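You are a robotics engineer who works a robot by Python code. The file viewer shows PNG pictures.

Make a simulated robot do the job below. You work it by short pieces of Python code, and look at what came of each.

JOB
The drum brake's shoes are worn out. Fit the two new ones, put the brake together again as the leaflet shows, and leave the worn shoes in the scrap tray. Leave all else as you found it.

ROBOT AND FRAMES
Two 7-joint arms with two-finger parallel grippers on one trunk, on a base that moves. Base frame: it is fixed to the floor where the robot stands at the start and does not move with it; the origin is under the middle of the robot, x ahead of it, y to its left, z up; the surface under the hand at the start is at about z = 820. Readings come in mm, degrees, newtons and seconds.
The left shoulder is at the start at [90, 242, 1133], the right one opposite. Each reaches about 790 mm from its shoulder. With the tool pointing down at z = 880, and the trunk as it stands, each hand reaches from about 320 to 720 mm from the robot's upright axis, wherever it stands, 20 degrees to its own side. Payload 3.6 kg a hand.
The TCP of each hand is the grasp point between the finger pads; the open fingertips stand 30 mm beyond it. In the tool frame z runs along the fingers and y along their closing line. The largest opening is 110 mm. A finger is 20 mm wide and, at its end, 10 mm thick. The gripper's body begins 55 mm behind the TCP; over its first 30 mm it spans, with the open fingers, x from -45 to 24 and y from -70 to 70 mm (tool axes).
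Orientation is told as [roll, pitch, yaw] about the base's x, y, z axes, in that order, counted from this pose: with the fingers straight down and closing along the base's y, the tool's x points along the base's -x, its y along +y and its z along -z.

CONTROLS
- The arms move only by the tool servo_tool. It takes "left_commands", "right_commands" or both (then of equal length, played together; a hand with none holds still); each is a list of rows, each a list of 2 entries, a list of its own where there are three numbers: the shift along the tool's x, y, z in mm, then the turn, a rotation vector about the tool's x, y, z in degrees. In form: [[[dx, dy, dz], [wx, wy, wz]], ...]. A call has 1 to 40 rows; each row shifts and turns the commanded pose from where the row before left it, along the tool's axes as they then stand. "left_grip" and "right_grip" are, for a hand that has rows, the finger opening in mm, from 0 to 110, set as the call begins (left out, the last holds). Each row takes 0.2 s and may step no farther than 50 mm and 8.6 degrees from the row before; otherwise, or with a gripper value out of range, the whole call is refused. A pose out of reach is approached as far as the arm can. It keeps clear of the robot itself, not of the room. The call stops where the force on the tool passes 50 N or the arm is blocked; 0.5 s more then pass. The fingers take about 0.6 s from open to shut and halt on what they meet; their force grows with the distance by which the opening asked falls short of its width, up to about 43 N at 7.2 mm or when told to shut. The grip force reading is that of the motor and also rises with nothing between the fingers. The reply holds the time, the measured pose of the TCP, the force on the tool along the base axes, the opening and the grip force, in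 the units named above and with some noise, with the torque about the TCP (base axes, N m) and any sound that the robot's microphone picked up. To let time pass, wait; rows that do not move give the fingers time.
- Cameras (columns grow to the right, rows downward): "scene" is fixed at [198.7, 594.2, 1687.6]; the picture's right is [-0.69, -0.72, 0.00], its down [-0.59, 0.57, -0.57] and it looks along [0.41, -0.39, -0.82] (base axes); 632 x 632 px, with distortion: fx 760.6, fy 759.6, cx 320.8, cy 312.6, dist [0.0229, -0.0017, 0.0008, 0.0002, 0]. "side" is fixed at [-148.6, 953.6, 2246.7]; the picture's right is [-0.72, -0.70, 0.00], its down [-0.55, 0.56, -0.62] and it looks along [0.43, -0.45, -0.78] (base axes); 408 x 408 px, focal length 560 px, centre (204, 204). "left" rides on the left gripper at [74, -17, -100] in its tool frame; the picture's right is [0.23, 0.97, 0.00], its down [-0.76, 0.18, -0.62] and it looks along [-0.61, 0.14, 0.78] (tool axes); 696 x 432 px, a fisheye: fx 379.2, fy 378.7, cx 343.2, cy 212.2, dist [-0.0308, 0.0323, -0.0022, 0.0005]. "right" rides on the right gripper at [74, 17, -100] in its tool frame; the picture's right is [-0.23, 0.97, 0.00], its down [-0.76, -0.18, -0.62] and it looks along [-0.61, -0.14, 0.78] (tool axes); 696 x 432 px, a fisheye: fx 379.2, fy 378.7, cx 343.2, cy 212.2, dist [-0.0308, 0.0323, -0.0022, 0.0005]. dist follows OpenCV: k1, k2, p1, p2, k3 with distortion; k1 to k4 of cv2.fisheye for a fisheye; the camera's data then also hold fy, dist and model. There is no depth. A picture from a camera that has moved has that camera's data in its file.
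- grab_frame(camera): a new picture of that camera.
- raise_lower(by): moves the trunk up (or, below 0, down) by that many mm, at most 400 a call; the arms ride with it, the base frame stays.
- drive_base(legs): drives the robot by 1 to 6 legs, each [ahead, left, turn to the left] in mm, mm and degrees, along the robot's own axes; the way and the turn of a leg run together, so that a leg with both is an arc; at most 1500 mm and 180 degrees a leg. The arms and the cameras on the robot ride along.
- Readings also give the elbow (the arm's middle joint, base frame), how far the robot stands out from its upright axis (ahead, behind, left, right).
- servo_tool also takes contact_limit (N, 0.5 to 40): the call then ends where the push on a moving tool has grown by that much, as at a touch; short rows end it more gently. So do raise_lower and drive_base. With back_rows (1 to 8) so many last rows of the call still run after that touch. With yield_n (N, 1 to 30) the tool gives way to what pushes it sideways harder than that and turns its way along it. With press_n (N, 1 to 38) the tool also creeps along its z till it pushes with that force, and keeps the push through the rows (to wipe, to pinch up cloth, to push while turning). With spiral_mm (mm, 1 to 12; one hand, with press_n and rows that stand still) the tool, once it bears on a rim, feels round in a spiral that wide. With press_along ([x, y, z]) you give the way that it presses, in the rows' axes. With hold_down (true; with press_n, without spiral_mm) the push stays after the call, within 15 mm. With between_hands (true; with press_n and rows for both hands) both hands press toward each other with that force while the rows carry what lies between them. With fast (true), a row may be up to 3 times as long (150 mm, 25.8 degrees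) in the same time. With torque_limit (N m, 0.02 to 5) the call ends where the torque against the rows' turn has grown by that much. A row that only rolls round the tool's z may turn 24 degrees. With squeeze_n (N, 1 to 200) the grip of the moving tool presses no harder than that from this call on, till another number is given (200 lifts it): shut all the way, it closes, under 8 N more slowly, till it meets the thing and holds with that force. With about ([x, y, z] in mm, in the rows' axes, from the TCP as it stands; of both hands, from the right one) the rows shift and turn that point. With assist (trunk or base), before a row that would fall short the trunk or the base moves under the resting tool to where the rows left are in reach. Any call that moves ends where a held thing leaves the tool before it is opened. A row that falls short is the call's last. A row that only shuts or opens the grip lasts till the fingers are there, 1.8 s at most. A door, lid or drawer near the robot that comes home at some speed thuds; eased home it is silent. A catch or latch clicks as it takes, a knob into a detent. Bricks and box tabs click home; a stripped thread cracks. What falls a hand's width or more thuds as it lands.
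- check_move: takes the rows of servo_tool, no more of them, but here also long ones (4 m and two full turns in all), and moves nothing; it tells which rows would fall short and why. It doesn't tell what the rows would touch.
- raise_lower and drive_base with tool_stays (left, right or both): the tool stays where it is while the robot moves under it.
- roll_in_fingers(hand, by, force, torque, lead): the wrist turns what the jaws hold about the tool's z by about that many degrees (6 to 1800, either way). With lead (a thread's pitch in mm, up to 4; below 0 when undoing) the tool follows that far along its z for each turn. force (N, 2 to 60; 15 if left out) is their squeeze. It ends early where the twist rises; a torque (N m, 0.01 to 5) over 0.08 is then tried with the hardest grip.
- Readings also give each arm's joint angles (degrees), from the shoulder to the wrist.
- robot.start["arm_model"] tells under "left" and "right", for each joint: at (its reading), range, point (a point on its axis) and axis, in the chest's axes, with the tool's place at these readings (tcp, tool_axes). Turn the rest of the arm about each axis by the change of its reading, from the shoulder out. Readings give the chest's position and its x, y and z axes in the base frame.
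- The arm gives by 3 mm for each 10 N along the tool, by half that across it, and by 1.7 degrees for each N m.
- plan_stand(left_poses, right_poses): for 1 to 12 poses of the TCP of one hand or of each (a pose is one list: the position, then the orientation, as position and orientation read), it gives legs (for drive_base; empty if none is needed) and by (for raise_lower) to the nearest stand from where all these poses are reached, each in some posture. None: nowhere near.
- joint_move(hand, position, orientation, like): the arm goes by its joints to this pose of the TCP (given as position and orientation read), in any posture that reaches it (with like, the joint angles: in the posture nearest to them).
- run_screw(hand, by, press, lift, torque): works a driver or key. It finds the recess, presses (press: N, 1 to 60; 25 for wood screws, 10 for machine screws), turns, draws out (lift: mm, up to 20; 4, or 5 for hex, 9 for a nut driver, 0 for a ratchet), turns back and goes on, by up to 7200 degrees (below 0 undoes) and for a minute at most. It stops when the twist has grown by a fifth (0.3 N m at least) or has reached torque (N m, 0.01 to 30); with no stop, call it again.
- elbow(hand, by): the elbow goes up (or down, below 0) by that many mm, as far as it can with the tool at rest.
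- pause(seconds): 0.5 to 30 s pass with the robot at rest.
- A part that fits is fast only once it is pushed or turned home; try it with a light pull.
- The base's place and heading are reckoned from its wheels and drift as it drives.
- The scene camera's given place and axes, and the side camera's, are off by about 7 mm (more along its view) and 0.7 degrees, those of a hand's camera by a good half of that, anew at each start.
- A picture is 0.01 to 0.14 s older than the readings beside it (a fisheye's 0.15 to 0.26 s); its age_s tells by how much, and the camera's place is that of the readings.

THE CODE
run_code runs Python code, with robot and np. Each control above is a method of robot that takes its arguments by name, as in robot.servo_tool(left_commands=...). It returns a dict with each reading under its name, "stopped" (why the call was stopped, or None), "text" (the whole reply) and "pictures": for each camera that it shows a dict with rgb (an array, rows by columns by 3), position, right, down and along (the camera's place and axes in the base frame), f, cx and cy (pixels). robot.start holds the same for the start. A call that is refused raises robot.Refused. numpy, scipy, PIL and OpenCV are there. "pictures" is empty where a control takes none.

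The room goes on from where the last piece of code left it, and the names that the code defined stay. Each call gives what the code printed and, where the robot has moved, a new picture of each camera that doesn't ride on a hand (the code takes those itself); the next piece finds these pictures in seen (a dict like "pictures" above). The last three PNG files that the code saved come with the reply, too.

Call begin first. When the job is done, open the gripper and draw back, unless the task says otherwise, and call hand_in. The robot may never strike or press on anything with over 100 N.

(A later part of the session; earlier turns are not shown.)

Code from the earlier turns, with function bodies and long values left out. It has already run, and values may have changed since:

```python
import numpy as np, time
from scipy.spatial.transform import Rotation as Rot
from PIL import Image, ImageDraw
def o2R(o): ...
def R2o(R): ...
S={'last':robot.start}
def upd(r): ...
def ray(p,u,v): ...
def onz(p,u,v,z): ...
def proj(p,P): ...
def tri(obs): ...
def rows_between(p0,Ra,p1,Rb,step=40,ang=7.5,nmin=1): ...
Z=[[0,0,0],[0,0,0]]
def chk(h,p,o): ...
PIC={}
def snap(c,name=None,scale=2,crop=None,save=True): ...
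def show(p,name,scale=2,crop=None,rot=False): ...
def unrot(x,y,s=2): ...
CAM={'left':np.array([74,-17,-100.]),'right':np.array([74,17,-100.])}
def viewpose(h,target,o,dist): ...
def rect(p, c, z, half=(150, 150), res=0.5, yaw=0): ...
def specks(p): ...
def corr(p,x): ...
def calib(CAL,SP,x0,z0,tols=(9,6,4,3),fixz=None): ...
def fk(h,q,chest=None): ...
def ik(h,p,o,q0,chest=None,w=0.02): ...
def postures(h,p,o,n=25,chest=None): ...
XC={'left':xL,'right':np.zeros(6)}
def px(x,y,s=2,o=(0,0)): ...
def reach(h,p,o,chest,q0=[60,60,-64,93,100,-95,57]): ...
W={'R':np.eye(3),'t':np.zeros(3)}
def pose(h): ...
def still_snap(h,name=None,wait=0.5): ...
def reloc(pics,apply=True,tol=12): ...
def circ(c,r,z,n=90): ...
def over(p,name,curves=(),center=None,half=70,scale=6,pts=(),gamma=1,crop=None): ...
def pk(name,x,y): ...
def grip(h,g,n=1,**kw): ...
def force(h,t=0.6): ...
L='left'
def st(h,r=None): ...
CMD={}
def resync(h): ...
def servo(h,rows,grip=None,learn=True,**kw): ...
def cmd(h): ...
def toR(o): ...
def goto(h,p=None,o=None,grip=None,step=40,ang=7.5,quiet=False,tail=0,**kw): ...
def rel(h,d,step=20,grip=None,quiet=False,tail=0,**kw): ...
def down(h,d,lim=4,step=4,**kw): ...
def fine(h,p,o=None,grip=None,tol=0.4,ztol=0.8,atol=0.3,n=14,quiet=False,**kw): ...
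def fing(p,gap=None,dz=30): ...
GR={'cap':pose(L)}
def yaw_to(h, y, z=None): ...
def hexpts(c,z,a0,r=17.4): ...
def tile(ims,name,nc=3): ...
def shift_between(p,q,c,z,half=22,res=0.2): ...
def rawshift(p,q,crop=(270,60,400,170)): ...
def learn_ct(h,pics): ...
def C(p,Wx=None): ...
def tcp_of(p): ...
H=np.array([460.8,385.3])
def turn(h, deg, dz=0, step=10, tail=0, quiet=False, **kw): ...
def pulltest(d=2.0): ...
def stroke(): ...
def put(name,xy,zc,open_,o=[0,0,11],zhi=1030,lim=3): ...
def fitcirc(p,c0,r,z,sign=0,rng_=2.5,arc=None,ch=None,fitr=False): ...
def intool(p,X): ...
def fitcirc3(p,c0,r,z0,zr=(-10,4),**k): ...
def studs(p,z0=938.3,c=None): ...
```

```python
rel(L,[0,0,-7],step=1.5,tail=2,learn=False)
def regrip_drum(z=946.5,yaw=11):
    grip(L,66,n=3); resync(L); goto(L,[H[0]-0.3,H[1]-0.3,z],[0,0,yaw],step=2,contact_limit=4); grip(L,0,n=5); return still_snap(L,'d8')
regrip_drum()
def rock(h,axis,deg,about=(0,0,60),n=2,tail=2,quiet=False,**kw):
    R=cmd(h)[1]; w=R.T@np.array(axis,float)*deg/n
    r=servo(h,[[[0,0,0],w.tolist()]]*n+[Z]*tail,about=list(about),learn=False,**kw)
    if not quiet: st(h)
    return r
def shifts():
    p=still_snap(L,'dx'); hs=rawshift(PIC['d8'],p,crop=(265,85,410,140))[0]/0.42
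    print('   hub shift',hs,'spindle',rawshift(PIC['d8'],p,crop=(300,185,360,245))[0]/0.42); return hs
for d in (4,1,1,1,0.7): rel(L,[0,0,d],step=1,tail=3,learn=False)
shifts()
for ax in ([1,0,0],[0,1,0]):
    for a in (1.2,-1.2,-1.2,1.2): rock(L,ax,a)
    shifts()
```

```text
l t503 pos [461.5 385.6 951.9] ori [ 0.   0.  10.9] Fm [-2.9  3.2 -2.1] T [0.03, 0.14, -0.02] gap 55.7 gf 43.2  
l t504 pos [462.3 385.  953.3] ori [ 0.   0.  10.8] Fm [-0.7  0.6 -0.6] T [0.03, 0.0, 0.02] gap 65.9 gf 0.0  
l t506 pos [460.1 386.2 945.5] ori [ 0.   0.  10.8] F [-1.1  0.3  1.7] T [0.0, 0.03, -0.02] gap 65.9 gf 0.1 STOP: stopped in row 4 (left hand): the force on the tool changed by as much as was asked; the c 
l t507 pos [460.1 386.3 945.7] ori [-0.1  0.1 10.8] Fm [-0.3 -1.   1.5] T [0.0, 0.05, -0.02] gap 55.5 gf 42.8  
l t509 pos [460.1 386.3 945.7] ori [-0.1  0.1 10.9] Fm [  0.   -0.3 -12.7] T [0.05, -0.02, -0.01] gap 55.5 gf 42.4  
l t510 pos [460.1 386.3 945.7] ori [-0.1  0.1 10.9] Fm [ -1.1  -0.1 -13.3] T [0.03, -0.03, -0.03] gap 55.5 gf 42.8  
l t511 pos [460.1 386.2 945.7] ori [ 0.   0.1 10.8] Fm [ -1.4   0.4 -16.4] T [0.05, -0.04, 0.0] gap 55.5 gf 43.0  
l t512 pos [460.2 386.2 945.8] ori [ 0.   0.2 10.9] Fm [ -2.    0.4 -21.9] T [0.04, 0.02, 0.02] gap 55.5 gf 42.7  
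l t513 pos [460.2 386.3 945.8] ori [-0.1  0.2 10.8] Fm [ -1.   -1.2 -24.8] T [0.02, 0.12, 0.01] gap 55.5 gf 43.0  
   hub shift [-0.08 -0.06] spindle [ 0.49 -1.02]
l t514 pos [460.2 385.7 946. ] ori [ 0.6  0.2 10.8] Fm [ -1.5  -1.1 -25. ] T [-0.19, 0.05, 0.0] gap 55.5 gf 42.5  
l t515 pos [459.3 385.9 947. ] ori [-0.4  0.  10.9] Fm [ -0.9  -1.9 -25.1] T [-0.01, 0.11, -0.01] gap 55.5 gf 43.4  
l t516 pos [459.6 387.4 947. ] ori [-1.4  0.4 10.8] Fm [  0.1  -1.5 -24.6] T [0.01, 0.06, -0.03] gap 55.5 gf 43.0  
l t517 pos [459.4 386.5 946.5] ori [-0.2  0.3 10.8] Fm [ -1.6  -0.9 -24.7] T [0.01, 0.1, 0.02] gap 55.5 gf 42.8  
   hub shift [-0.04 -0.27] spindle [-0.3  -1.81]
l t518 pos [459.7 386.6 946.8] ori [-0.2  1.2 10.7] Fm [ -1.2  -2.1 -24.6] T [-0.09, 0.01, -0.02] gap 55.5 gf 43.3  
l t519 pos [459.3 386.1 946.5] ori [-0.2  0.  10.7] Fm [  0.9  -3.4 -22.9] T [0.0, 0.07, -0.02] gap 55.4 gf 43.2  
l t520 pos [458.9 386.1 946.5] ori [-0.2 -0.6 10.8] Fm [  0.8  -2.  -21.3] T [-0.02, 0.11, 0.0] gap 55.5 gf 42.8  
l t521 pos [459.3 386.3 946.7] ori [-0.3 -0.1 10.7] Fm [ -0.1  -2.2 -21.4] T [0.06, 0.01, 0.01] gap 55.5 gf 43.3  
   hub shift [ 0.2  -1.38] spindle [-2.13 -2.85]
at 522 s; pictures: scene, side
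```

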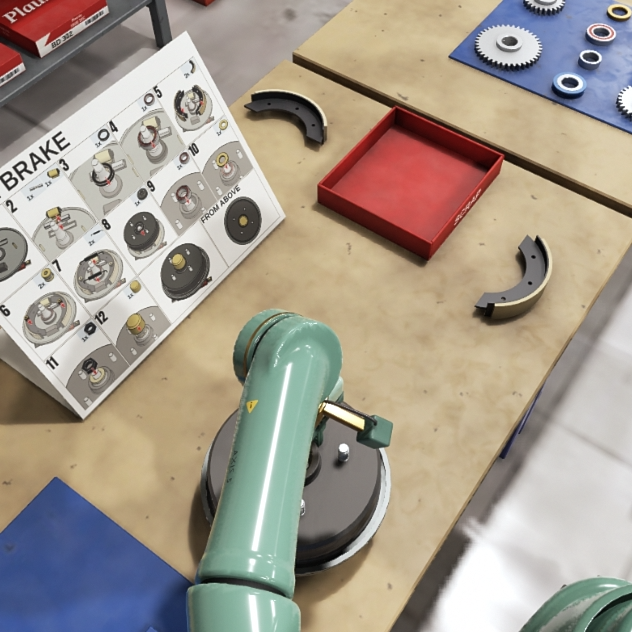

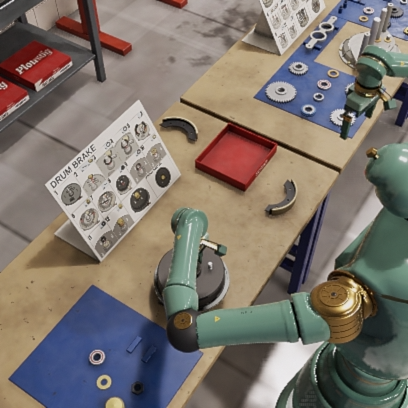

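```python
rel(L,[0,0,-6.5],step=1.5,tail=2,learn=False)
turn(L,34,0,step=4,tail=2)
grip(L,66,n=3); resync(L); rel(L,[0,0,60],step=15)
goto(L,[H[0]+5,H[1],1050],[0,10,0],grip=100); p=still_snap(L,'s0')
im=Image.fromarray(rect(C(p),H,938.3,(90,90),0.2)); im.save('a.png')
RH='right'
postures('right',[460,385-62,948],[0,-20,90],n=25,chest=(np.array([-72+46,385,1203.]),Rot.from_euler('y',7.7,degrees=True).as_matrix()))
print()
postures('left',[460,385+62,948],[0,-20,-90],n=25,chest=(np.array([-72+46,385,1203.]),Rot.from_euler('y',7.7,degrees=True).as_matrix()))
```

```text
l t523 pos [459.3 386.  946.5] ori [-0.1 -0.2 10.9] Fm [-0.2 -0.2 -2.8] T [0.11, -0.05, 0.02] gap 55.5 gf 43.0  
l t525 pos [459.4 384.1 948.2] ori [-0.2  0.1 44.8] Fm [ 0.6 -2.7 -1.4] T [-0.03, -0.05, -0.13] gap 55.5 gf 42.8  
l t526 pos [459.7 385.8 948.5] ori [ 0.   0.  44.8] Fm [ 0.6 -0.7 -0.2] T [0.03, 0.04, -0.01] gap 66.0 gf 0.1  
l t528 pos [ 460.9  386.6 1008.8] ori [ 0.   0.  44.8] F [ 0.3 -0.4  0.2] T [-0.02, 0.01, -0.02] gap 66.0 gf 0.0  
l t530 pos [ 463.5  385.8 1049.6] ori [-0.3  9.9  0.2] F [-0.7 -0.7 -0.3] T [0.0, 0.0, 0.02] gap 99.9 gf 0.0  
[  89.   26.  -91.   84. -108.   80.  122.] margin 49 elbow [ 283.   31. 1158.]
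[ 76.  24. -71.  84. 110. -97.  -6.] margin 47 elbow [ 272.   40. 1100.]
[ 50.  -3. -17.  84. 146. 154.  56.] margin 10 elbow [222. 170. 988.]

[  89.   26.  -91.   84. -108.   80.  122.] margin 49 elbow [ 283.  739. 1158.]
[ 76.  24. -71.  84. 110. -97.  -6.] margin 47 elbow [ 271.  730. 1100.]
[  65.   19.  -53.   84.  105. -114.   -2.] margin 42 elbow [ 258.  706. 1053.]
[ 50.  -3. -17.  84. 146. 154.  56.] margin 10 elbow [222. 600. 988.]
at 530 s; pictures: scene, side, a.png
```

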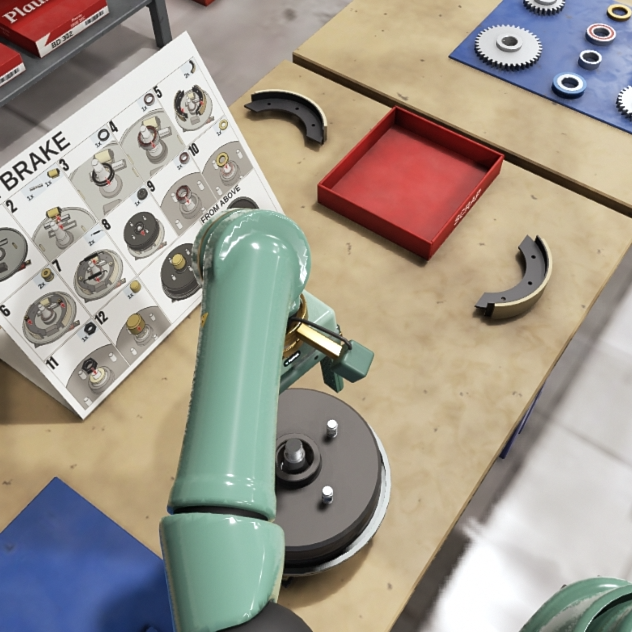

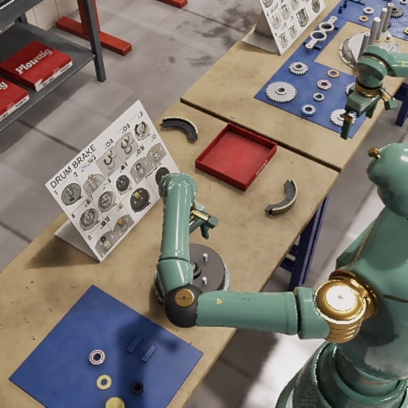

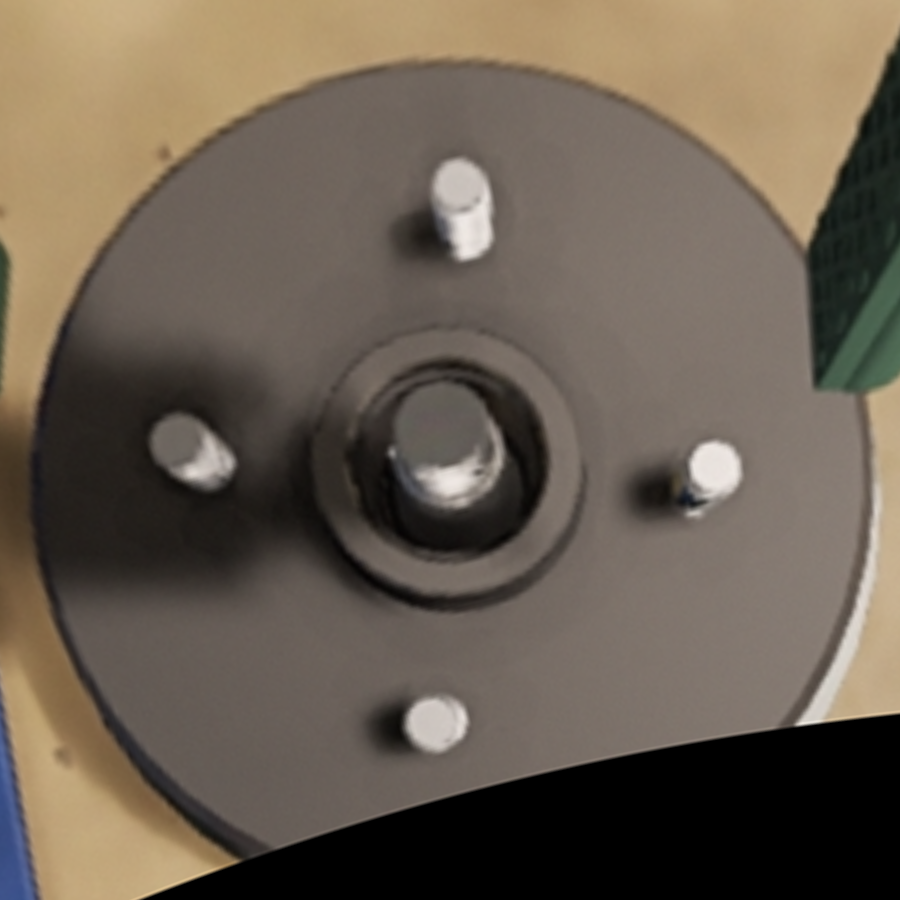

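```python
goto(L,[430,400,1100],[0,0,0],quiet=True)
def drive(legs,**kw):
    r=upd(robot.drive_base(legs=legs,**kw)); print('drive',r['stopped'],r['robot x, y, heading'],r['stands out']); resync(L); resync(RH); return r
def trunk(by,**kw):
    r=upd(robot.raise_lower(by=by,**kw)); print('trunk',r['stopped'],r['chest position']); resync(L); resync(RH); return r
def jmove(h,p,o,like):
    pr=W['R'].T@(np.array(p,float)-W['t']); orr=R2o(W['R'].T@toR(o))
    r=upd(robot.joint_move(hand=h,position=pr.tolist(),orientation=orr.tolist(),like=list(map(float,like)))); resync(h); st(h); print(r[h+'_joint angles']); return r
drive([[-50,255,0]])
q,e,m=ik(RH,np.array([400,150,1130.]),[0,0,30],np.array([76,24,-71,84,110,-97,-6.])); print(q,e,m)
jmove(RH,[400,150,1130],[0,0,30],q)
```

```text
!! resync, off by [-3.49 -3.52 -1.4 ]
drive None [-72.1, 380.5, -0.1] [505.0, 298.0, 552.0, 581.0]
[ 117.04   46.68  -95.78  101.33  144.67 -118.01   64.4 ] 0.014862054527050002 19.333882783671697
r t539 pos [ 400.   151.  1129.7] ori [ 0.2  0.2 30.1] F [-0.4 -0.1 -0.1] T [0.0, 0.01, 0.02] gap 109.9 gf 0.1  
[119.9, 46.5, -98.1, 101.2, 145.9, -117.0, 63.3]
at 539 s; pictures: scene, side
```

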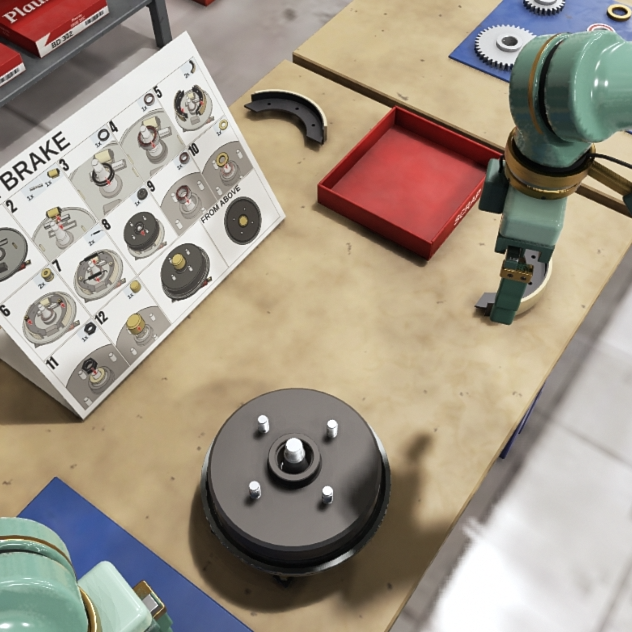

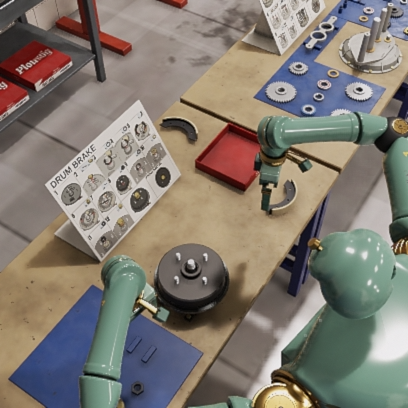

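```python
CALR=[]
goto(RH,[480,150,1000],[0,0,0],quiet=True)
V=[([480,150,930],[0,0,0]),([510,150,925],[0,18,0]),([500,150,925],[0,15,45]),([500,140,930],[0,0,90]),([480,150,940],[-15,10,110]),([490,130,940],[15,-15,80]),([490,140,940],[15,5,-10]),([490,140,930],[0,5,-50]),([490,150,945],[-15,-15,-50]),([450,160,940],[-15,-15,0]),([480,180,1040],[0,0,40]),([480,160,1060],[0,10,100])]
for tp,o in V:
    r=goto(RH,tp,o,quiet=True); CALR.append(still_snap(RH))
print(r['right_joint angles'])
def avgpos(p):
    q=dict(p); R0w,t0w=p['W']; q['position']=(np.array(p['position'])+R0w.T@(p['tcp']-t0w)+R0w.T@p['R']@CAM[p['hand']])/2; return q
SPR=[specks(p) for p in CALR]; print([len(s) for s in SPR])
xR,z_=calib([avgpos(p) for p in CALR],SPR,np.zeros(6),819.1,tols=(9,6,4,3))
XC[RH]=xR
goto(RH,[420,120,1060],[0,0,60],quiet=True)
ps=[]
for tp,o in [([500,520,1040],[0,0,0]),([470,450,1060],[0,10,-60]),([420,440,1060],[0,0,-93]),([520,440,1040],[0,-10,-30])]:
    goto(L,tp,o,quiet=True); ps.append(still_snap(L))
print(reloc(CALR,apply=False)); reloc(ps); resync(L); resync(RH)
```

```text
[107.6, 33.6, -97.0, 83.5, 130.4, -117.9, -11.8]
[25, 19, 20, 18, 16, 12, 27, 17, 36, 47, 30, 26]
9 19 94 [-0.65 -3.53  3.22 -0.18 -0.31  0.38] 820.4639486653039 rms 0.87 med 0.38 sd [0.6  0.54 1.02 0.11 0.15 0.13 0.66]
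6 18 93 [-0.48 -3.79  2.58 -0.27 -0.35  0.41] 820.3369395751829 rms 0.68 med 0.37 sd [0.47 0.4  0.79 0.08 0.11 0.1  0.51]
4 21 105 [-0.4  -3.91  2.36 -0.32 -0.39  0.47] 820.4281896717561 rms 0.6 med 0.36 sd [0.39 0.35 0.66 0.07 0.09 0.09 0.42]
3 24 116 [-0.2  -3.9   2.24 -0.32 -0.44  0.48] 820.3249208554915 rms 0.56 med 0.35 sd [0.36 0.31 0.57 0.06 0.08 0.08 0.36]
reloc [-0.02 -3.47  0.4 ] at [503.23 139.13] n 71 of 195 rms 0.62
[-0.02 -3.47  0.4 ]
reloc [ 0.25 -4.18 -0.04] at [578.52 462.63] n 19 of 30 rms 0.24
at 578 s; pictures: scene, side
```

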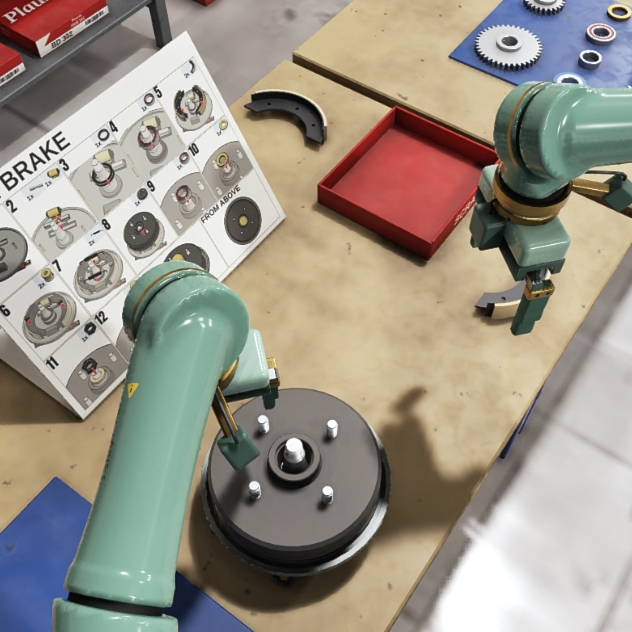

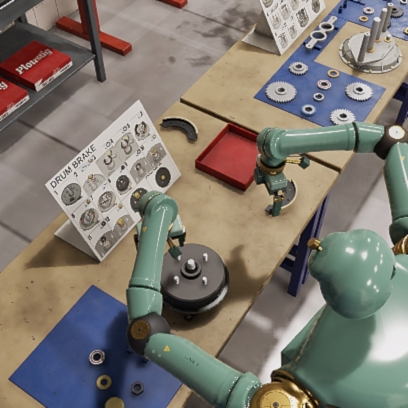

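```python
SL=np.array([463.1,440.0]); SR=np.array([457.7,332.2])
oL=[0,-20,-92.8]; oR=[0,-20,87.2]
def studpose(s,o,z=930): return np.array([*s,z])-20*o2R(o)[:,2]
goto(L,[470,470,1040],oL,grip=34,quiet=True); goto(L,studpose(SL,oL,970),oL); print(S['last']['left_joint angles'])
goto(RH,[450,280,1040],oR,grip=34,quiet=True); chk(RH,studpose(SR,oR,970),oR)
goto(RH,studpose(SR,oR,970),oR,step=15); print(S['last']['right_joint angles'])
pl=still_snap(L,'sl'); pr=still_snap(RH,'sr')
ims=[]
for p in (pl,pr):
    ims.append(over(p,None,[circ(SL,5,938.3,30),circ(SR,5,938.3,30),circ(H,8,959,30),fing(p)],crop=(170,0,520,260),scale=3))
tile(ims,'a',1)
```

```text
l t582 pos [464.9 445.9 987. ] ori [  0.  -20.2 -92.8] F [ 0.2 -0.4  0.1] T [-0.01, 0.02, 0.0] gap 33.9 gf 0.1  
[70.0, 19.6, -52.6, 83.5, 112.6, -118.3, 0.0]
every row is in reach
r t584 pos [456.4 328.7 990.5] ori [ -0.3 -20.   87. ] F [ 0.4  0.1 -0.9] T [-0.03, 0.0, -0.02] gap 34.2 gf 0.1  
[93.4, 26.1, -89.6, 86.7, 119.5, -83.5, -4.4]
at 585 s; pictures: scene, side, a.png
```

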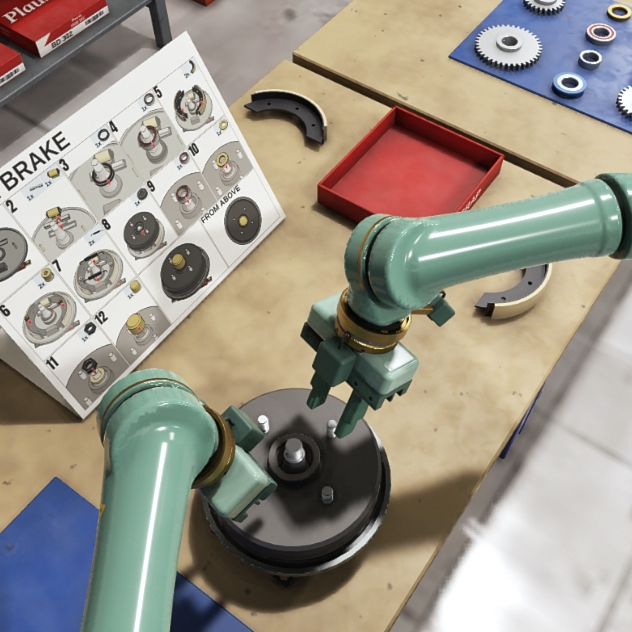

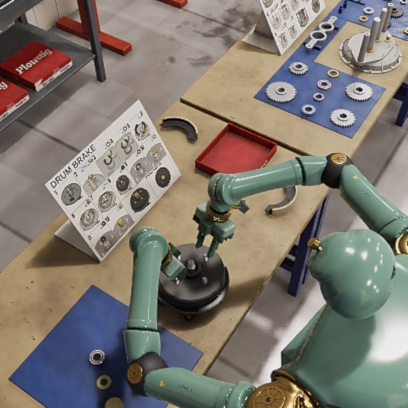

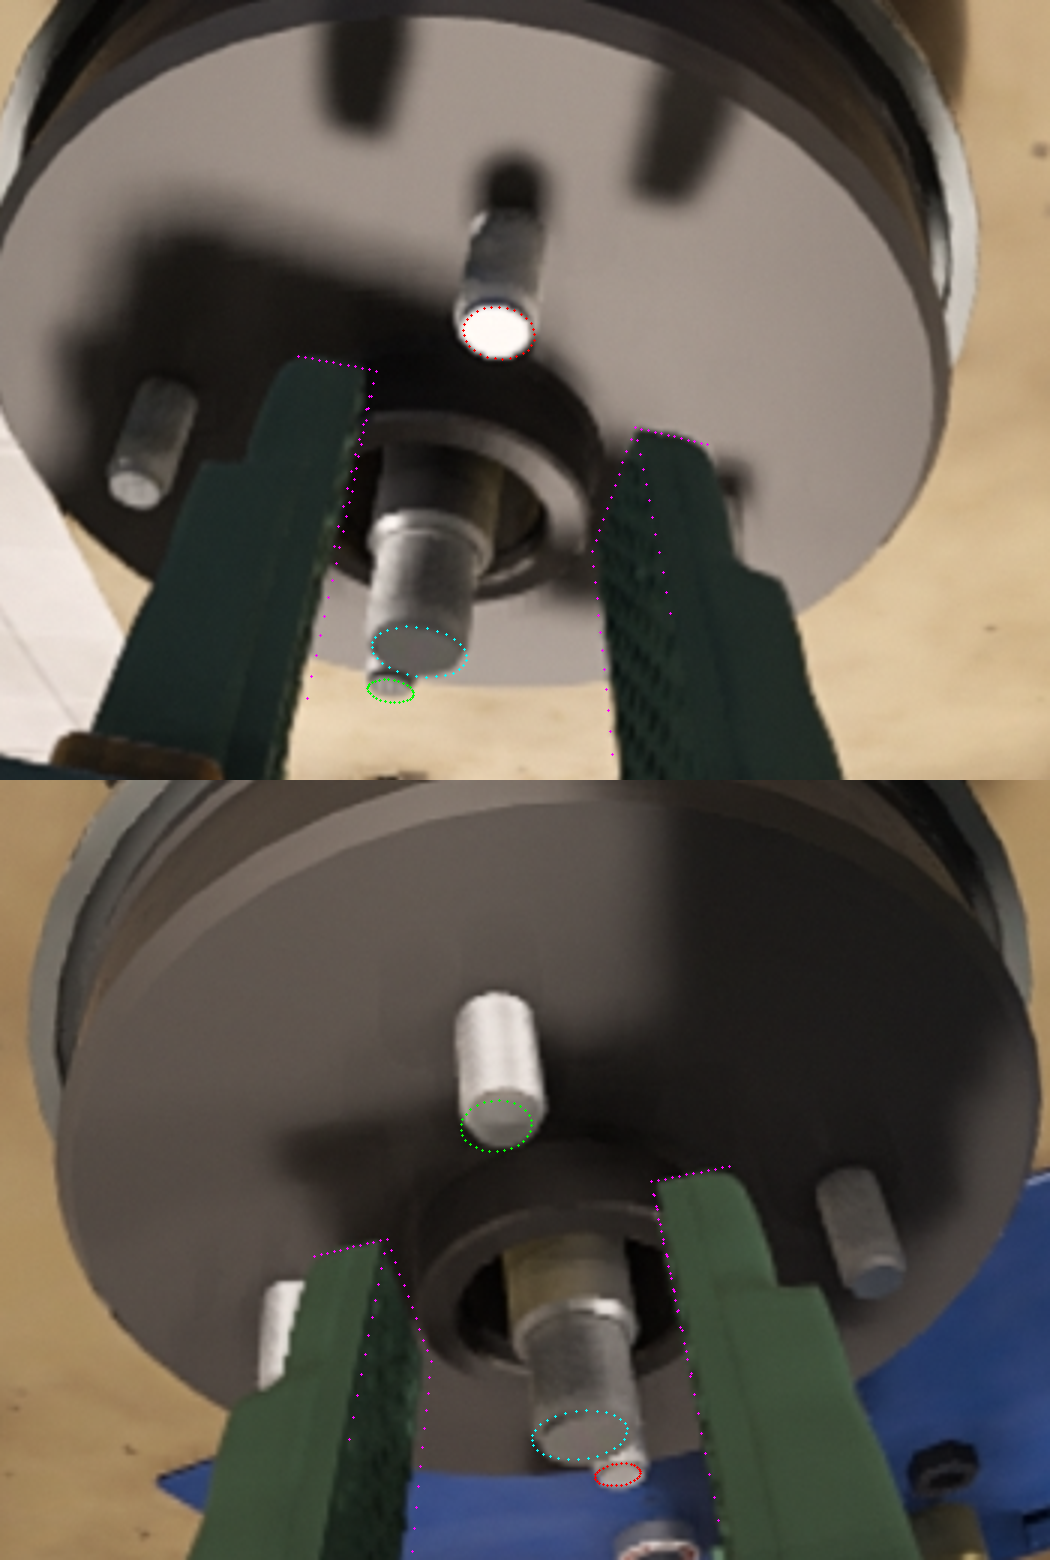

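```python
goto(L,studpose(SL,oL,930.5),oL,step=5,contact_limit=4); goto(RH,studpose(SR,oR,930.5),oR,step=5,contact_limit=4)
def both(dl,dr=None,step=2,tail=2,gl=None,gr=None,quiet=False,**kw):
    dl=np.array(dl,float); dr=dl if dr is None else np.array(dr,float)
    n=max(1,int(np.ceil(max(np.linalg.norm(dl),np.linalg.norm(dr))/step))); a={}
    for h,d,g in ((L,dl,gl),(RH,dr,gr)):
        R=cmd(h)[1]; a[h+'_commands']=[[(R.T@d/n).tolist(),[0,0,0]]]*n+[Z]*tail
        if g is not None: a[h+'_grip']=g
    r=upd(robot.servo_tool(**a,**kw))
    if r['stopped']: resync(L); resync(RH)
    else: CMD[L]['p']+=dl; CMD[RH]['p']+=dr
    if not quiet or r['stopped']: st(L); st(RH)
    return r
both([0,0,0],tail=4,gl=0,gr=0)
still_snap(L,'sl1'); still_snap(RH,'sr1')
for d in (2,2,2,2,3): both([0,0,d],step=1,tail=3)
still_snap(L,'sl2'); still_snap(RH,'sr2')
tile([over(PIC[n],None,[],crop=(220,40,460,240),scale=3) for n in ('sl1','sr1','sl2','sr2')],'a',2)
```

```text
l t587 pos [463.9 445.6 951.9] ori [  0.  -20.2 -92.8] F [-0.2 -1.1  0. ] T [-0.01, 0.0, 0.02] gap 33.9 gf 0.1  
r t590 pos [456.6 326.3 950.4] ori [ -0.1 -20.   87.5] F [0.3 0.1 0.4] T [0.03, -0.02, 0.03] gap 34.2 gf 0.0  
l t591 pos [464.  446.5 952.2] ori [  0.  -20.3 -92.8] Fm [-0.3 -0.1  0.3] T [-0.08, -0.01, -0.08] gap 11.0 gf 43.1  
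r t591 pos [457.3 326.  949.7] ori [ -0.2 -20.1  87.4] Fm [ 1.6 -0.   0. ] T [0.04, 0.03, -0.07] gap 11.0 gf 42.6  
l t593 pos [463.8 446.5 952.2] ori [  0.  -20.2 -92.8] Fm [ 0.5  0.3 -4.2] T [-0.03, -0.04, -0.04] gap 11.0 gf 43.1  
r t593 pos [457.4 326.  949.7] ori [ -0.1 -20.1  87.5] Fm [ 1.3 -0.1 -5.1] T [-0.05, -0.03, -0.03] gap 11.0 gf 42.7  
l t594 pos [463.8 446.4 952.3] ori [ -0.3 -20.2 -92.5] Fm [ 0.2  0.8 -9.6] T [-0.02, -0.01, 0.09] gap 11.0 gf 42.7  
r t594 pos [457.7 325.9 949.7] ori [  0.1 -20.1  87.7] Fm [-2.1  0.2 -9.8] T [0.02, 0.03, 0.03] gap 11.0 gf 43.1  
l t596 pos [465.5 446.  952.6] ori [ -0.4 -20.4 -92.6] Fm [ -1.4  -2.6 -10.4] T [-0.08, 0.01, 0.03] gap 11.0 gf 42.7  
r t596 pos [457.7 325.4 950.1] ori [  0.1 -20.   87.3] Fm [ -0.1   3.  -15.5] T [-0.09, 0.04, 0.02] gap 11.0 gf 42.7  
l t597 pos [464.5 446.3 951.3] ori [ -0.4 -20.4 -92.6] Fm [ -0.4  -3.1 -12.6] T [-0.11, -0.06, -0.03] gap 11.0 gf 42.9  
r t597 pos [459.  324.5 952.5] ori [  0.1 -20.   87.3] Fm [  0.5   3.2 -16.3] T [-0.1, 0.06, -0.05] gap 11.0 gf 42.8  
l t598 pos [465.1 446.1 955. ] ori [ -0.4 -20.3 -92.7] Fm [ -2.4  -0.9 -12.9] T [-0.07, -0.01, -0.05] gap 11.0 gf 42.8  
r t598 pos [457.5 326.2 953.5] ori [  0.1 -20.   87.2] Fm [  1.1   0.9 -16.8] T [-0.11, -0.01, -0.07] gap 11.0 gf 43.3
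at 599 s; pictures: scene, side, a.png
```

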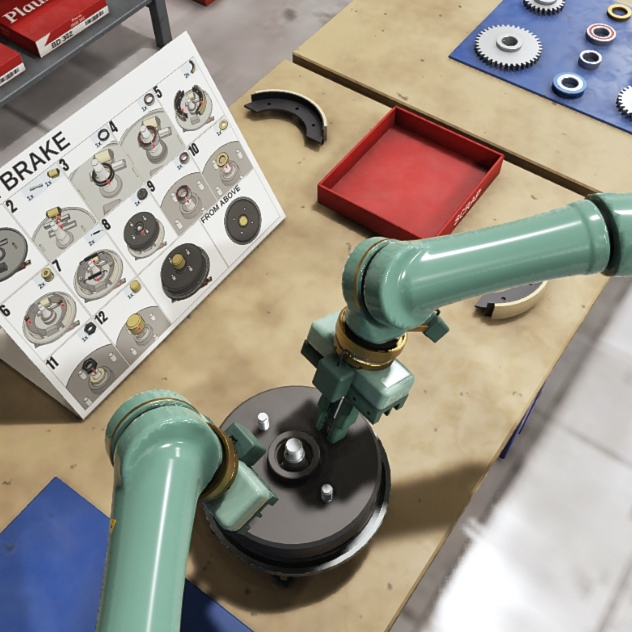

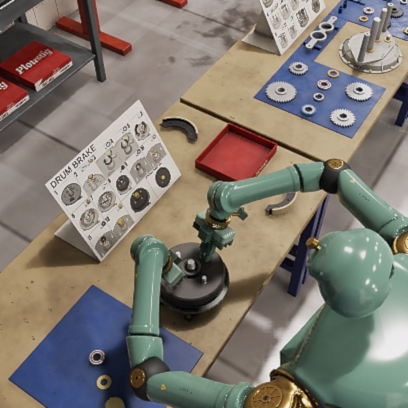

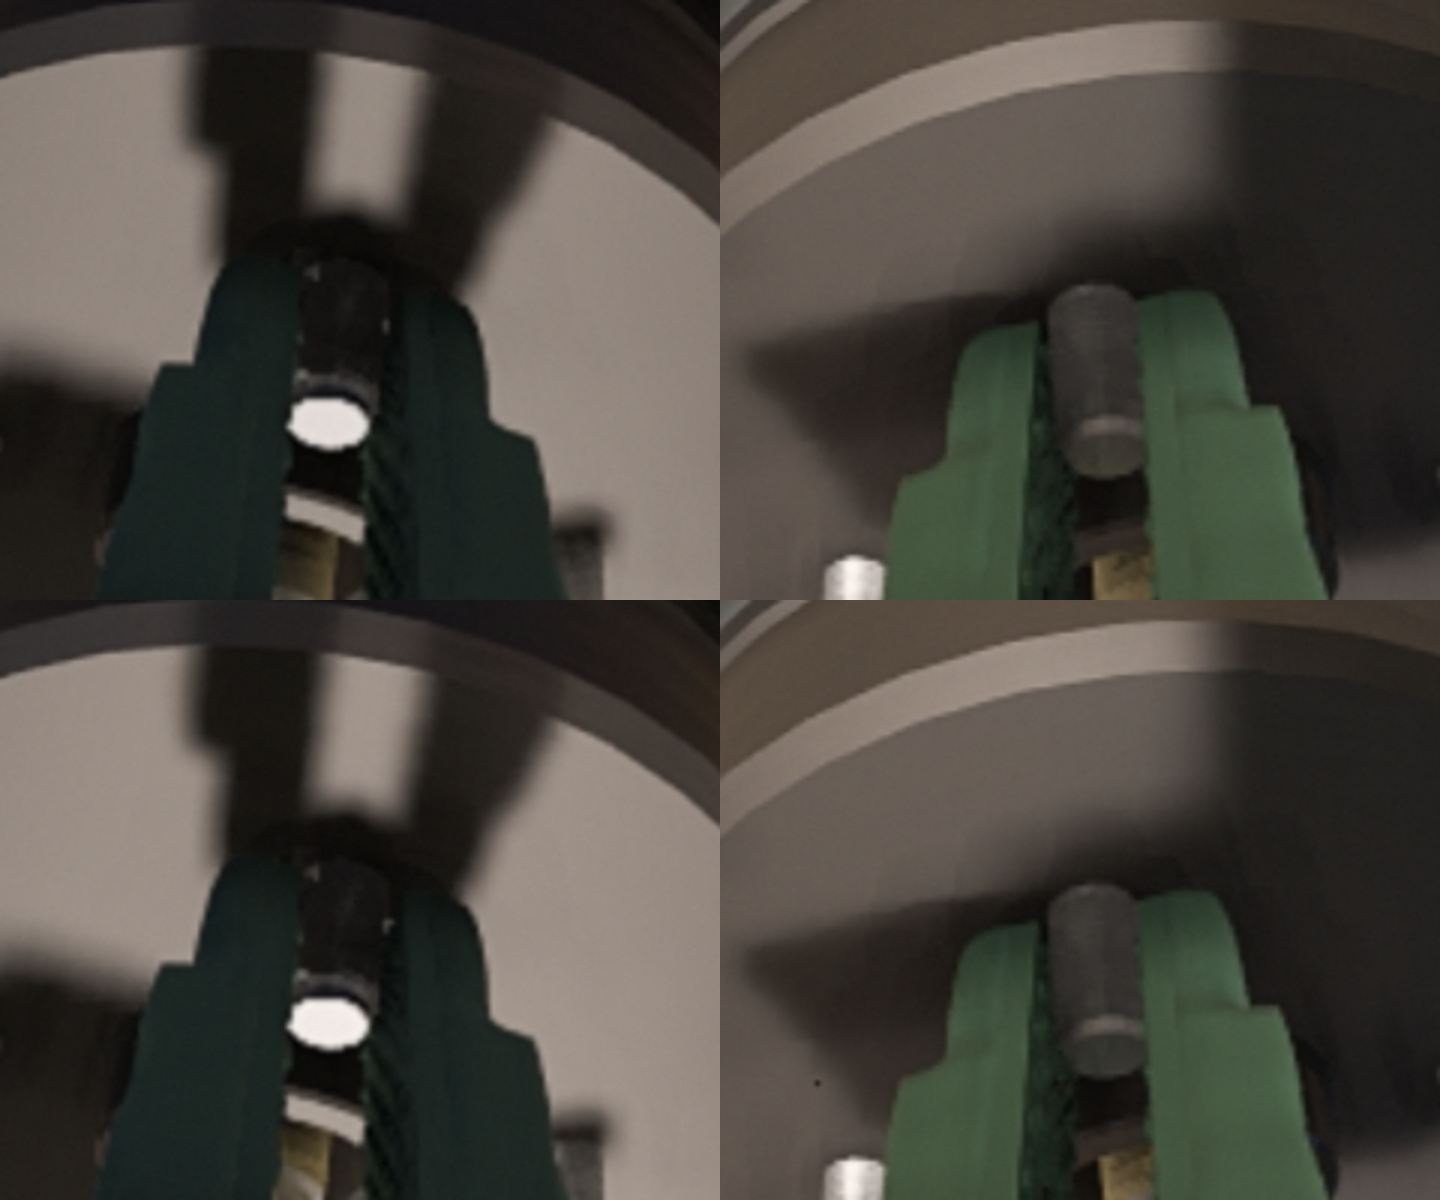

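```python
def slip():
    a=still_snap(L); b=still_snap(RH)
    sa=rawshift(PIC['sl1'],a,crop=(312,150,348,194))[0]/0.42; sb=rawshift(PIC['sr1'],b,crop=(328,128,364,204))[0]/0.42
    print('   slip px',sa,sb); return max(np.abs(sa).max(),np.abs(sb).max())
def FF():
    r=S['last']; return np.array(r.get('left_mean force',r['left_ft_force'])),np.array(r.get('right_mean force',r['right_ft_force']))
GR['drum2']=[(tcp_of(PIC[n]),PIC[n]['R']) for n in ('sl1','sr1')]
both([0,0,1.0],[0,0,0],tail=3)
for d in (6,8,10,10):
    r=both([0,0,d],step=2,tail=3)
    if r['stopped'] or slip()>2 or min(FF()[0][2],FF()[1][2])<-20: break
```

```text
l t600 pos [465.2 446.2 955.2] ori [ -0.2 -20.3 -92.8] Fm [ -1.9  -1.4 -13.5] T [0.03, -0.02, -0.06] gap 11.0 gf 43.2  
r t600 pos [457.4 326.3 953.7] ori [  0.2 -20.   87.2] Fm [  1.2   1.  -15.6] T [-0.13, 0.07, -0.11] gap 11.0 gf 42.6  
l t601 pos [465.4 447.3 962.9] ori [ -0.1 -20.2 -92.7] Fm [ -1.3  -2.1 -14.4] T [0.04, -0.01, -0.08] gap 11.0 gf 43.2  
r t601 pos [458.8 326.1 960.3] ori [  0.1 -20.   87.3] Fm [  1.4   2.1 -14.9] T [-0.01, 0.05, -0.1] gap 11.0 gf 43.2  
   slip px [-0.03 -0.02] [ 0.01 -0.34]
l t604 pos [465.3 446.3 969.4] ori [ -0.2 -20.2 -92.7] Fm [ -1.4  -2.2 -14.3] T [0.06, -0.03, -0.04] gap 11.0 gf 42.8  
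r t604 pos [457.8 324.9 967.1] ori [  0.1 -20.   87.3] Fm [  1.5   2.1 -15.1] T [-0.02, 0.04, -0.09] gap 11.0 gf 42.9  
   slip px [-0.02 -0.01] [-0.15 -0.19]
l t606 pos [464.3 446.5 984.9] ori [ -0.2 -20.1 -92.7] Fm [ -1.4  -4.8 -14.8] T [0.06, -0.01, 0.03] gap 11.0 gf 43.0  
r t606 pos [457.7 325.3 984.5] ori [  0.  -20.   87.2] Fm [  1.3   4.4 -14.8] T [-0.12, -0.01, -0.06] gap 11.0 gf 42.8  
   slip px [-0.03 -0.04] [-0.09 -0.21]
l t609 pos [465.3 445.4 994.6] ori [ -0.2 -20.2 -92.8] Fm [ -2.8  -2.5 -14.6] T [0.04, -0.01, -0.06] gap 11.0 gf 43.3  
r t609 pos [457.4 324.7 994.1] ori [  0.  -20.   87.2] Fm [  2.3   2.4 -14.8] T [-0.07, 0.07, -0.1] gap 11.0 gf 42.9  
   slip px [-0.04 -0.05] [-0.09 -0.21]
at 610 s; pictures: scene, side
```

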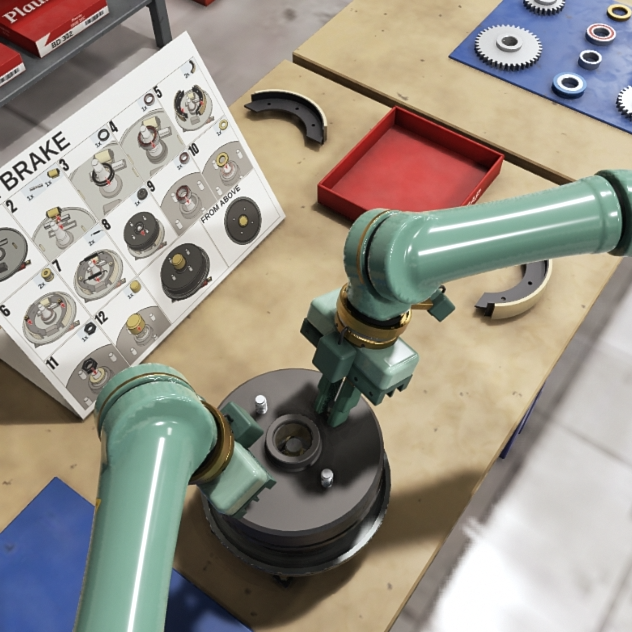

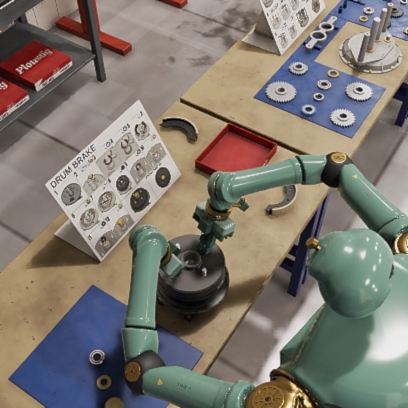

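```python
for d in (25,25,28):
    r=both([0,0,d],step=3,tail=3)
    if r['stopped'] or slip()>2 or min(FF()[0][2],FF()[1][2])<-20: break
print(S['last']['left_joint angles'],S['last']['right_joint angles'])
tile([over(still_snap(h),None,[],crop=(0,0,696,300),scale=2,gamma=0.7) for h in (L,RH)],'a',1)
```

```text
l t613 pos [ 465.8  446.4 1019.3] ori [ -0.2 -20.2 -92.8] Fm [ -1.6  -3.5 -14. ] T [0.02, -0.05, -0.1] gap 11.0 gf 42.6  
r t613 pos [ 458.3  324.7 1018.8] ori [  0.  -20.   87.3] Fm [  1.    3.6 -14.9] T [-0.07, 0.02, -0.07] gap 11.0 gf 43.2  
   slip px [-0.06 -0.07] [-0.   -0.14]
l t616 pos [ 465.   446.1 1045.6] ori [ -0.1 -20.1 -92.5] Fm [  1.1  -1.  -15.2] T [0.0, -0.06, 0.12] gap 11.0 gf 43.2  
r t616 pos [ 459.   325.2 1043.2] ori [  0.2 -20.1  87.6] Fm [ -1.4   1.6 -14. ] T [0.02, 0.0, 0.13] gap 11.0 gf 43.1  
   slip px [-0.06 -0.09] [ 0.06 -0.28]
l t620 pos [ 464.5  446.8 1073. ] ori [ -0.1 -20.2 -92.4] Fm [  1.6   1.5 -13.8] T [0.03, -0.07, 0.08] gap 11.0 gf 42.8  
r t620 pos [ 457.   326.1 1070.8] ori [  0.1 -19.8  87.6] Fm [ -2.1  -1.4 -15.4] T [-0.14, 0.08, 0.14] gap 11.0 gf 42.7  
   slip px [-0.01 -0.16] [ 0.15 -0.4 ]
[81.2, 20.6, -54.4, 83.9, 125.9, -124.9, 9.1] [101.9, 25.6, -86.9, 85.6, 130.4, -92.8, -0.6]
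at 622 s; pictures: scene, side, a.png
```

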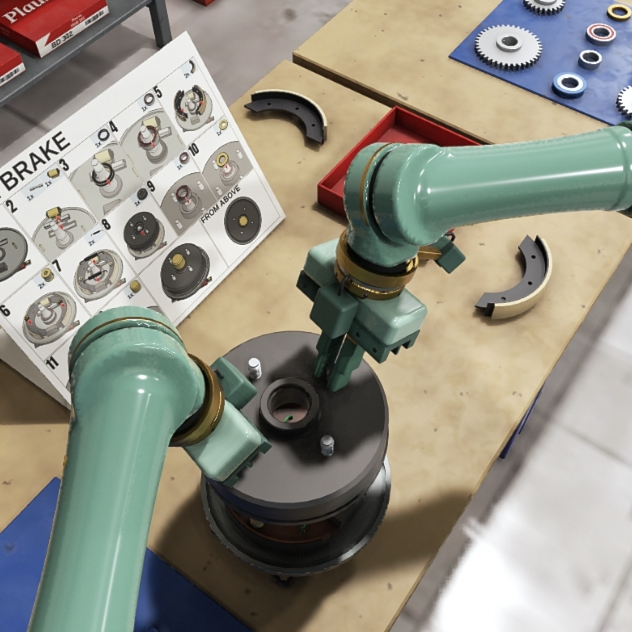

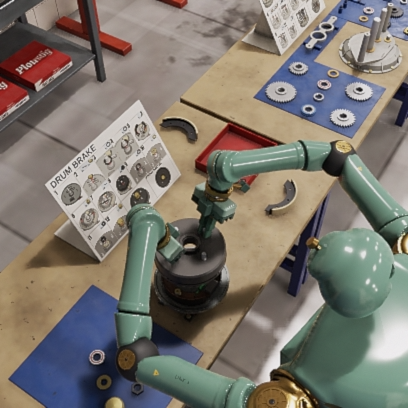

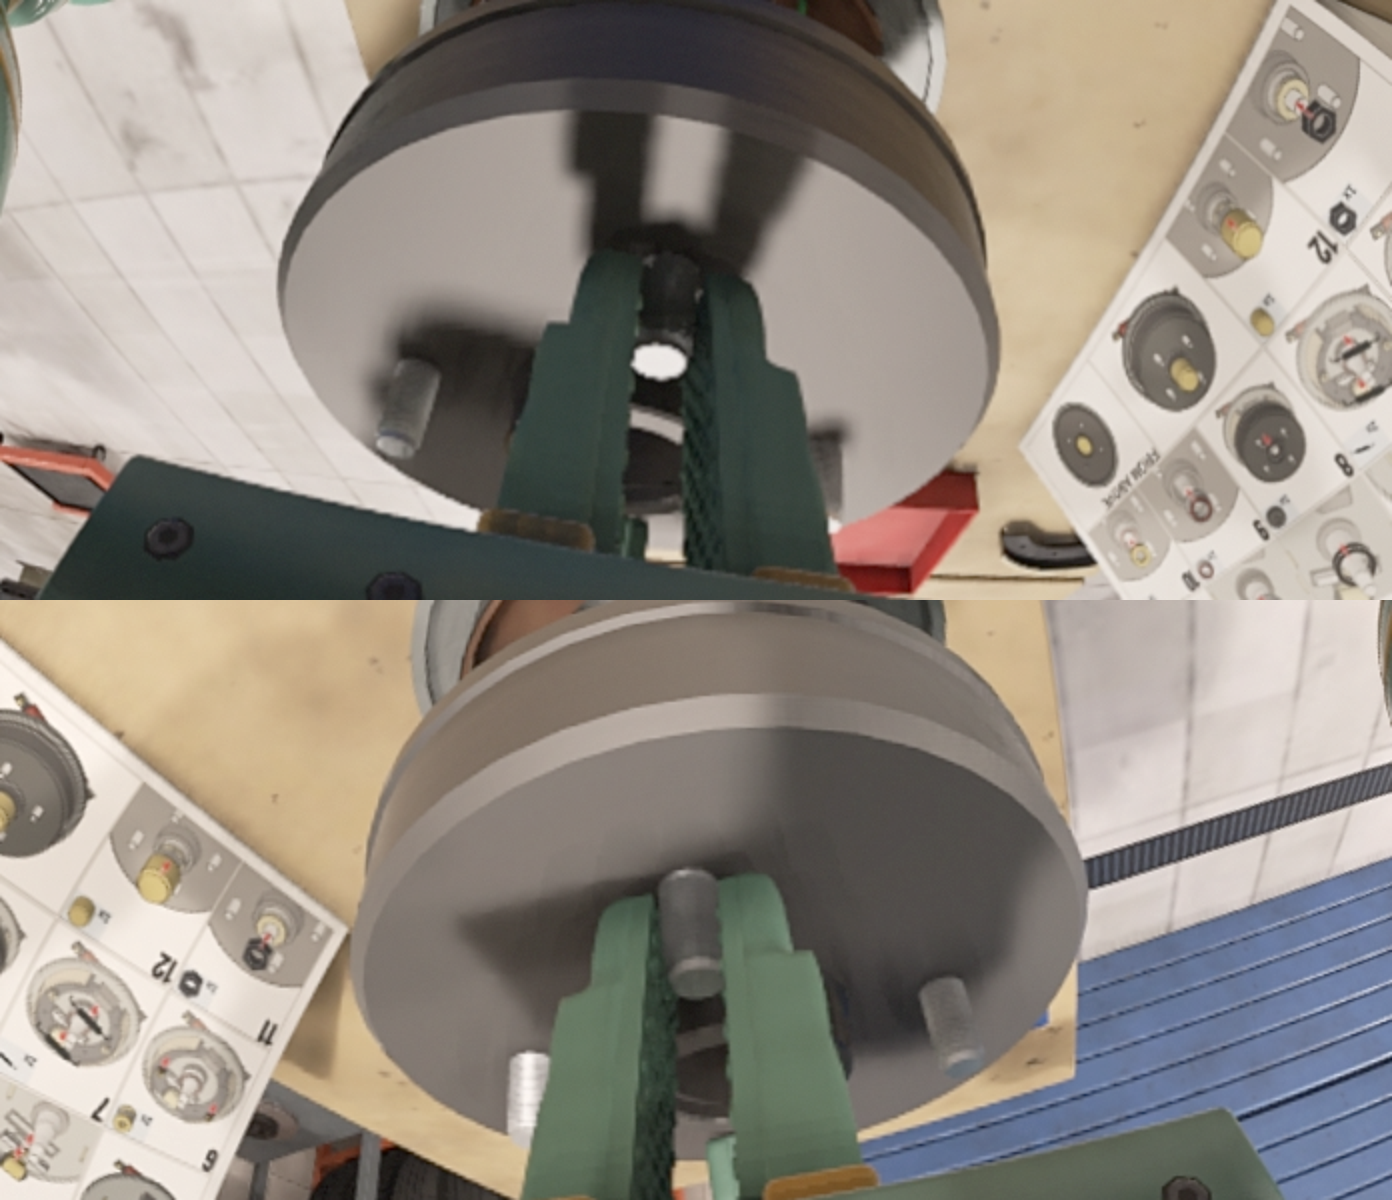

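```python
p=still_snap(RH); c=(pose(L)[0]+pose(RH)[0])[:2]/2; print(c)
zt_=915.3+121
over(p,'a',[circ(c,92,zt_),circ(c,96,zt_-5),circ(c,99,zt_-50),circ(c,99,zt_-60),circ(c,99,zt_-70)],crop=(150,0,570,200),scale=3,gamma=0.7)
```

```text
[460.83 386.53]
at 622 s; pictures: scene, side, a.png
```

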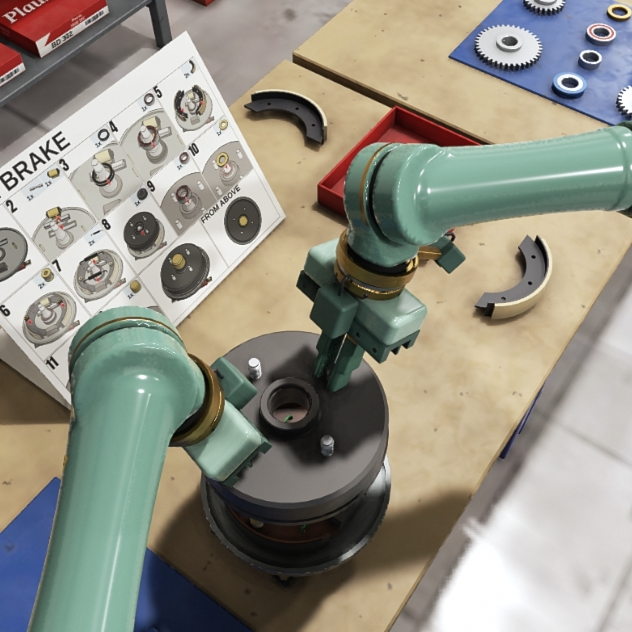

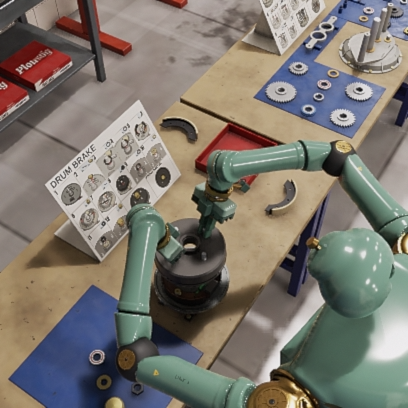

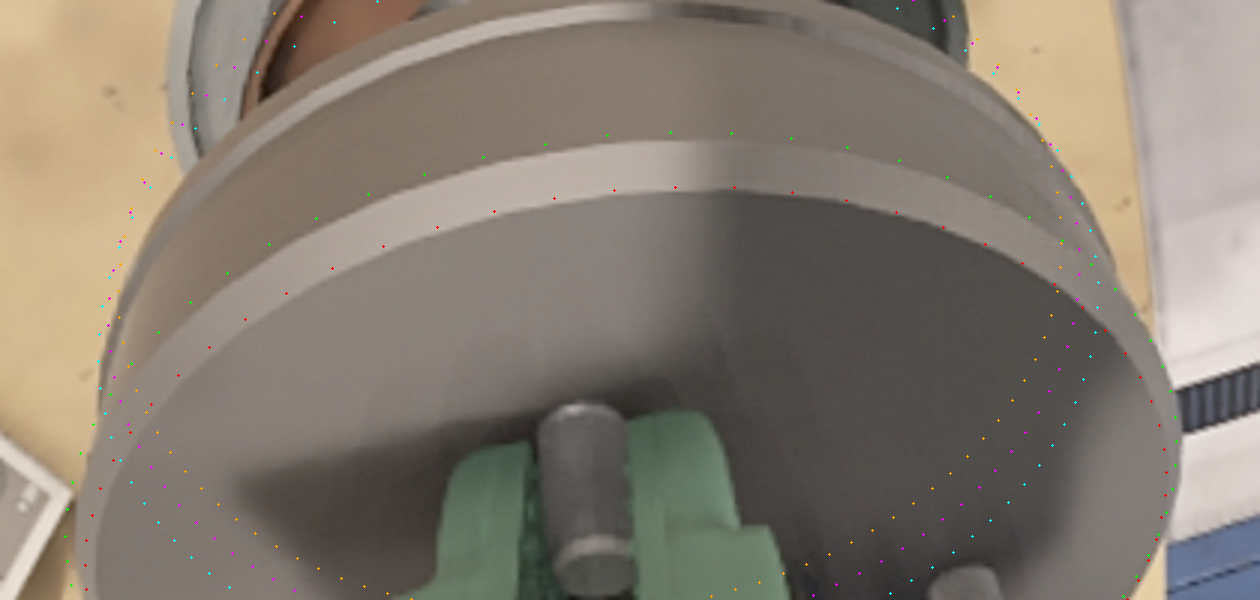

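```python
c_before={h:cmd(h) for h in (L,RH)}
r=drive([[6,-30,0]],contact_limit=12); st(L); st(RH); s=slip()
if s<2 and not r['stopped']:
    r=drive([[40,-195,0]],contact_limit=12); st(L); st(RH); slip()
```

```text
drive None [-69.4, 351.4, 0.0] [597.0, 302.0, 407.0, 416.0]
l t624 pos [ 469.7  417.8 1072. ] ori [ -0.1 -20.2 -92.4] F [  2.2   1.4 -13.6] T [-0.05, -0.07, 0.12] gap 11.0 gf 42.7  
r t624 pos [ 465.3  296.9 1071.7] ori [  0.1 -19.8  87.8] F [ -2.6  -0.7 -15.4] T [-0.11, 0.08, 0.14] gap 11.0 gf 42.8  
   slip px [-0.01 -0.19] [ 0.07 -0.37]
drive None [-31.2, 155.5, -0.2] [598.0, 300.0, 406.0, 417.0]
l t629 pos [ 508.9  219.4 1071.9] ori [ -0.2 -20.1 -92.5] F [  0.7  -1.5 -14.7] T [0.06, -0.03, 0.04] gap 11.0 gf 43.0  
r t629 pos [ 502.5   98.  1071.1] ori [  0.3 -19.8  87.7] F [  0.5   0.5 -15. ] T [-0.02, -0.05, 0.04] gap 11.0 gf 43.0  
   slip px [-0.03 -0.2 ] [-0.09 -0.42]
at 630 s; pictures: scene, side
```

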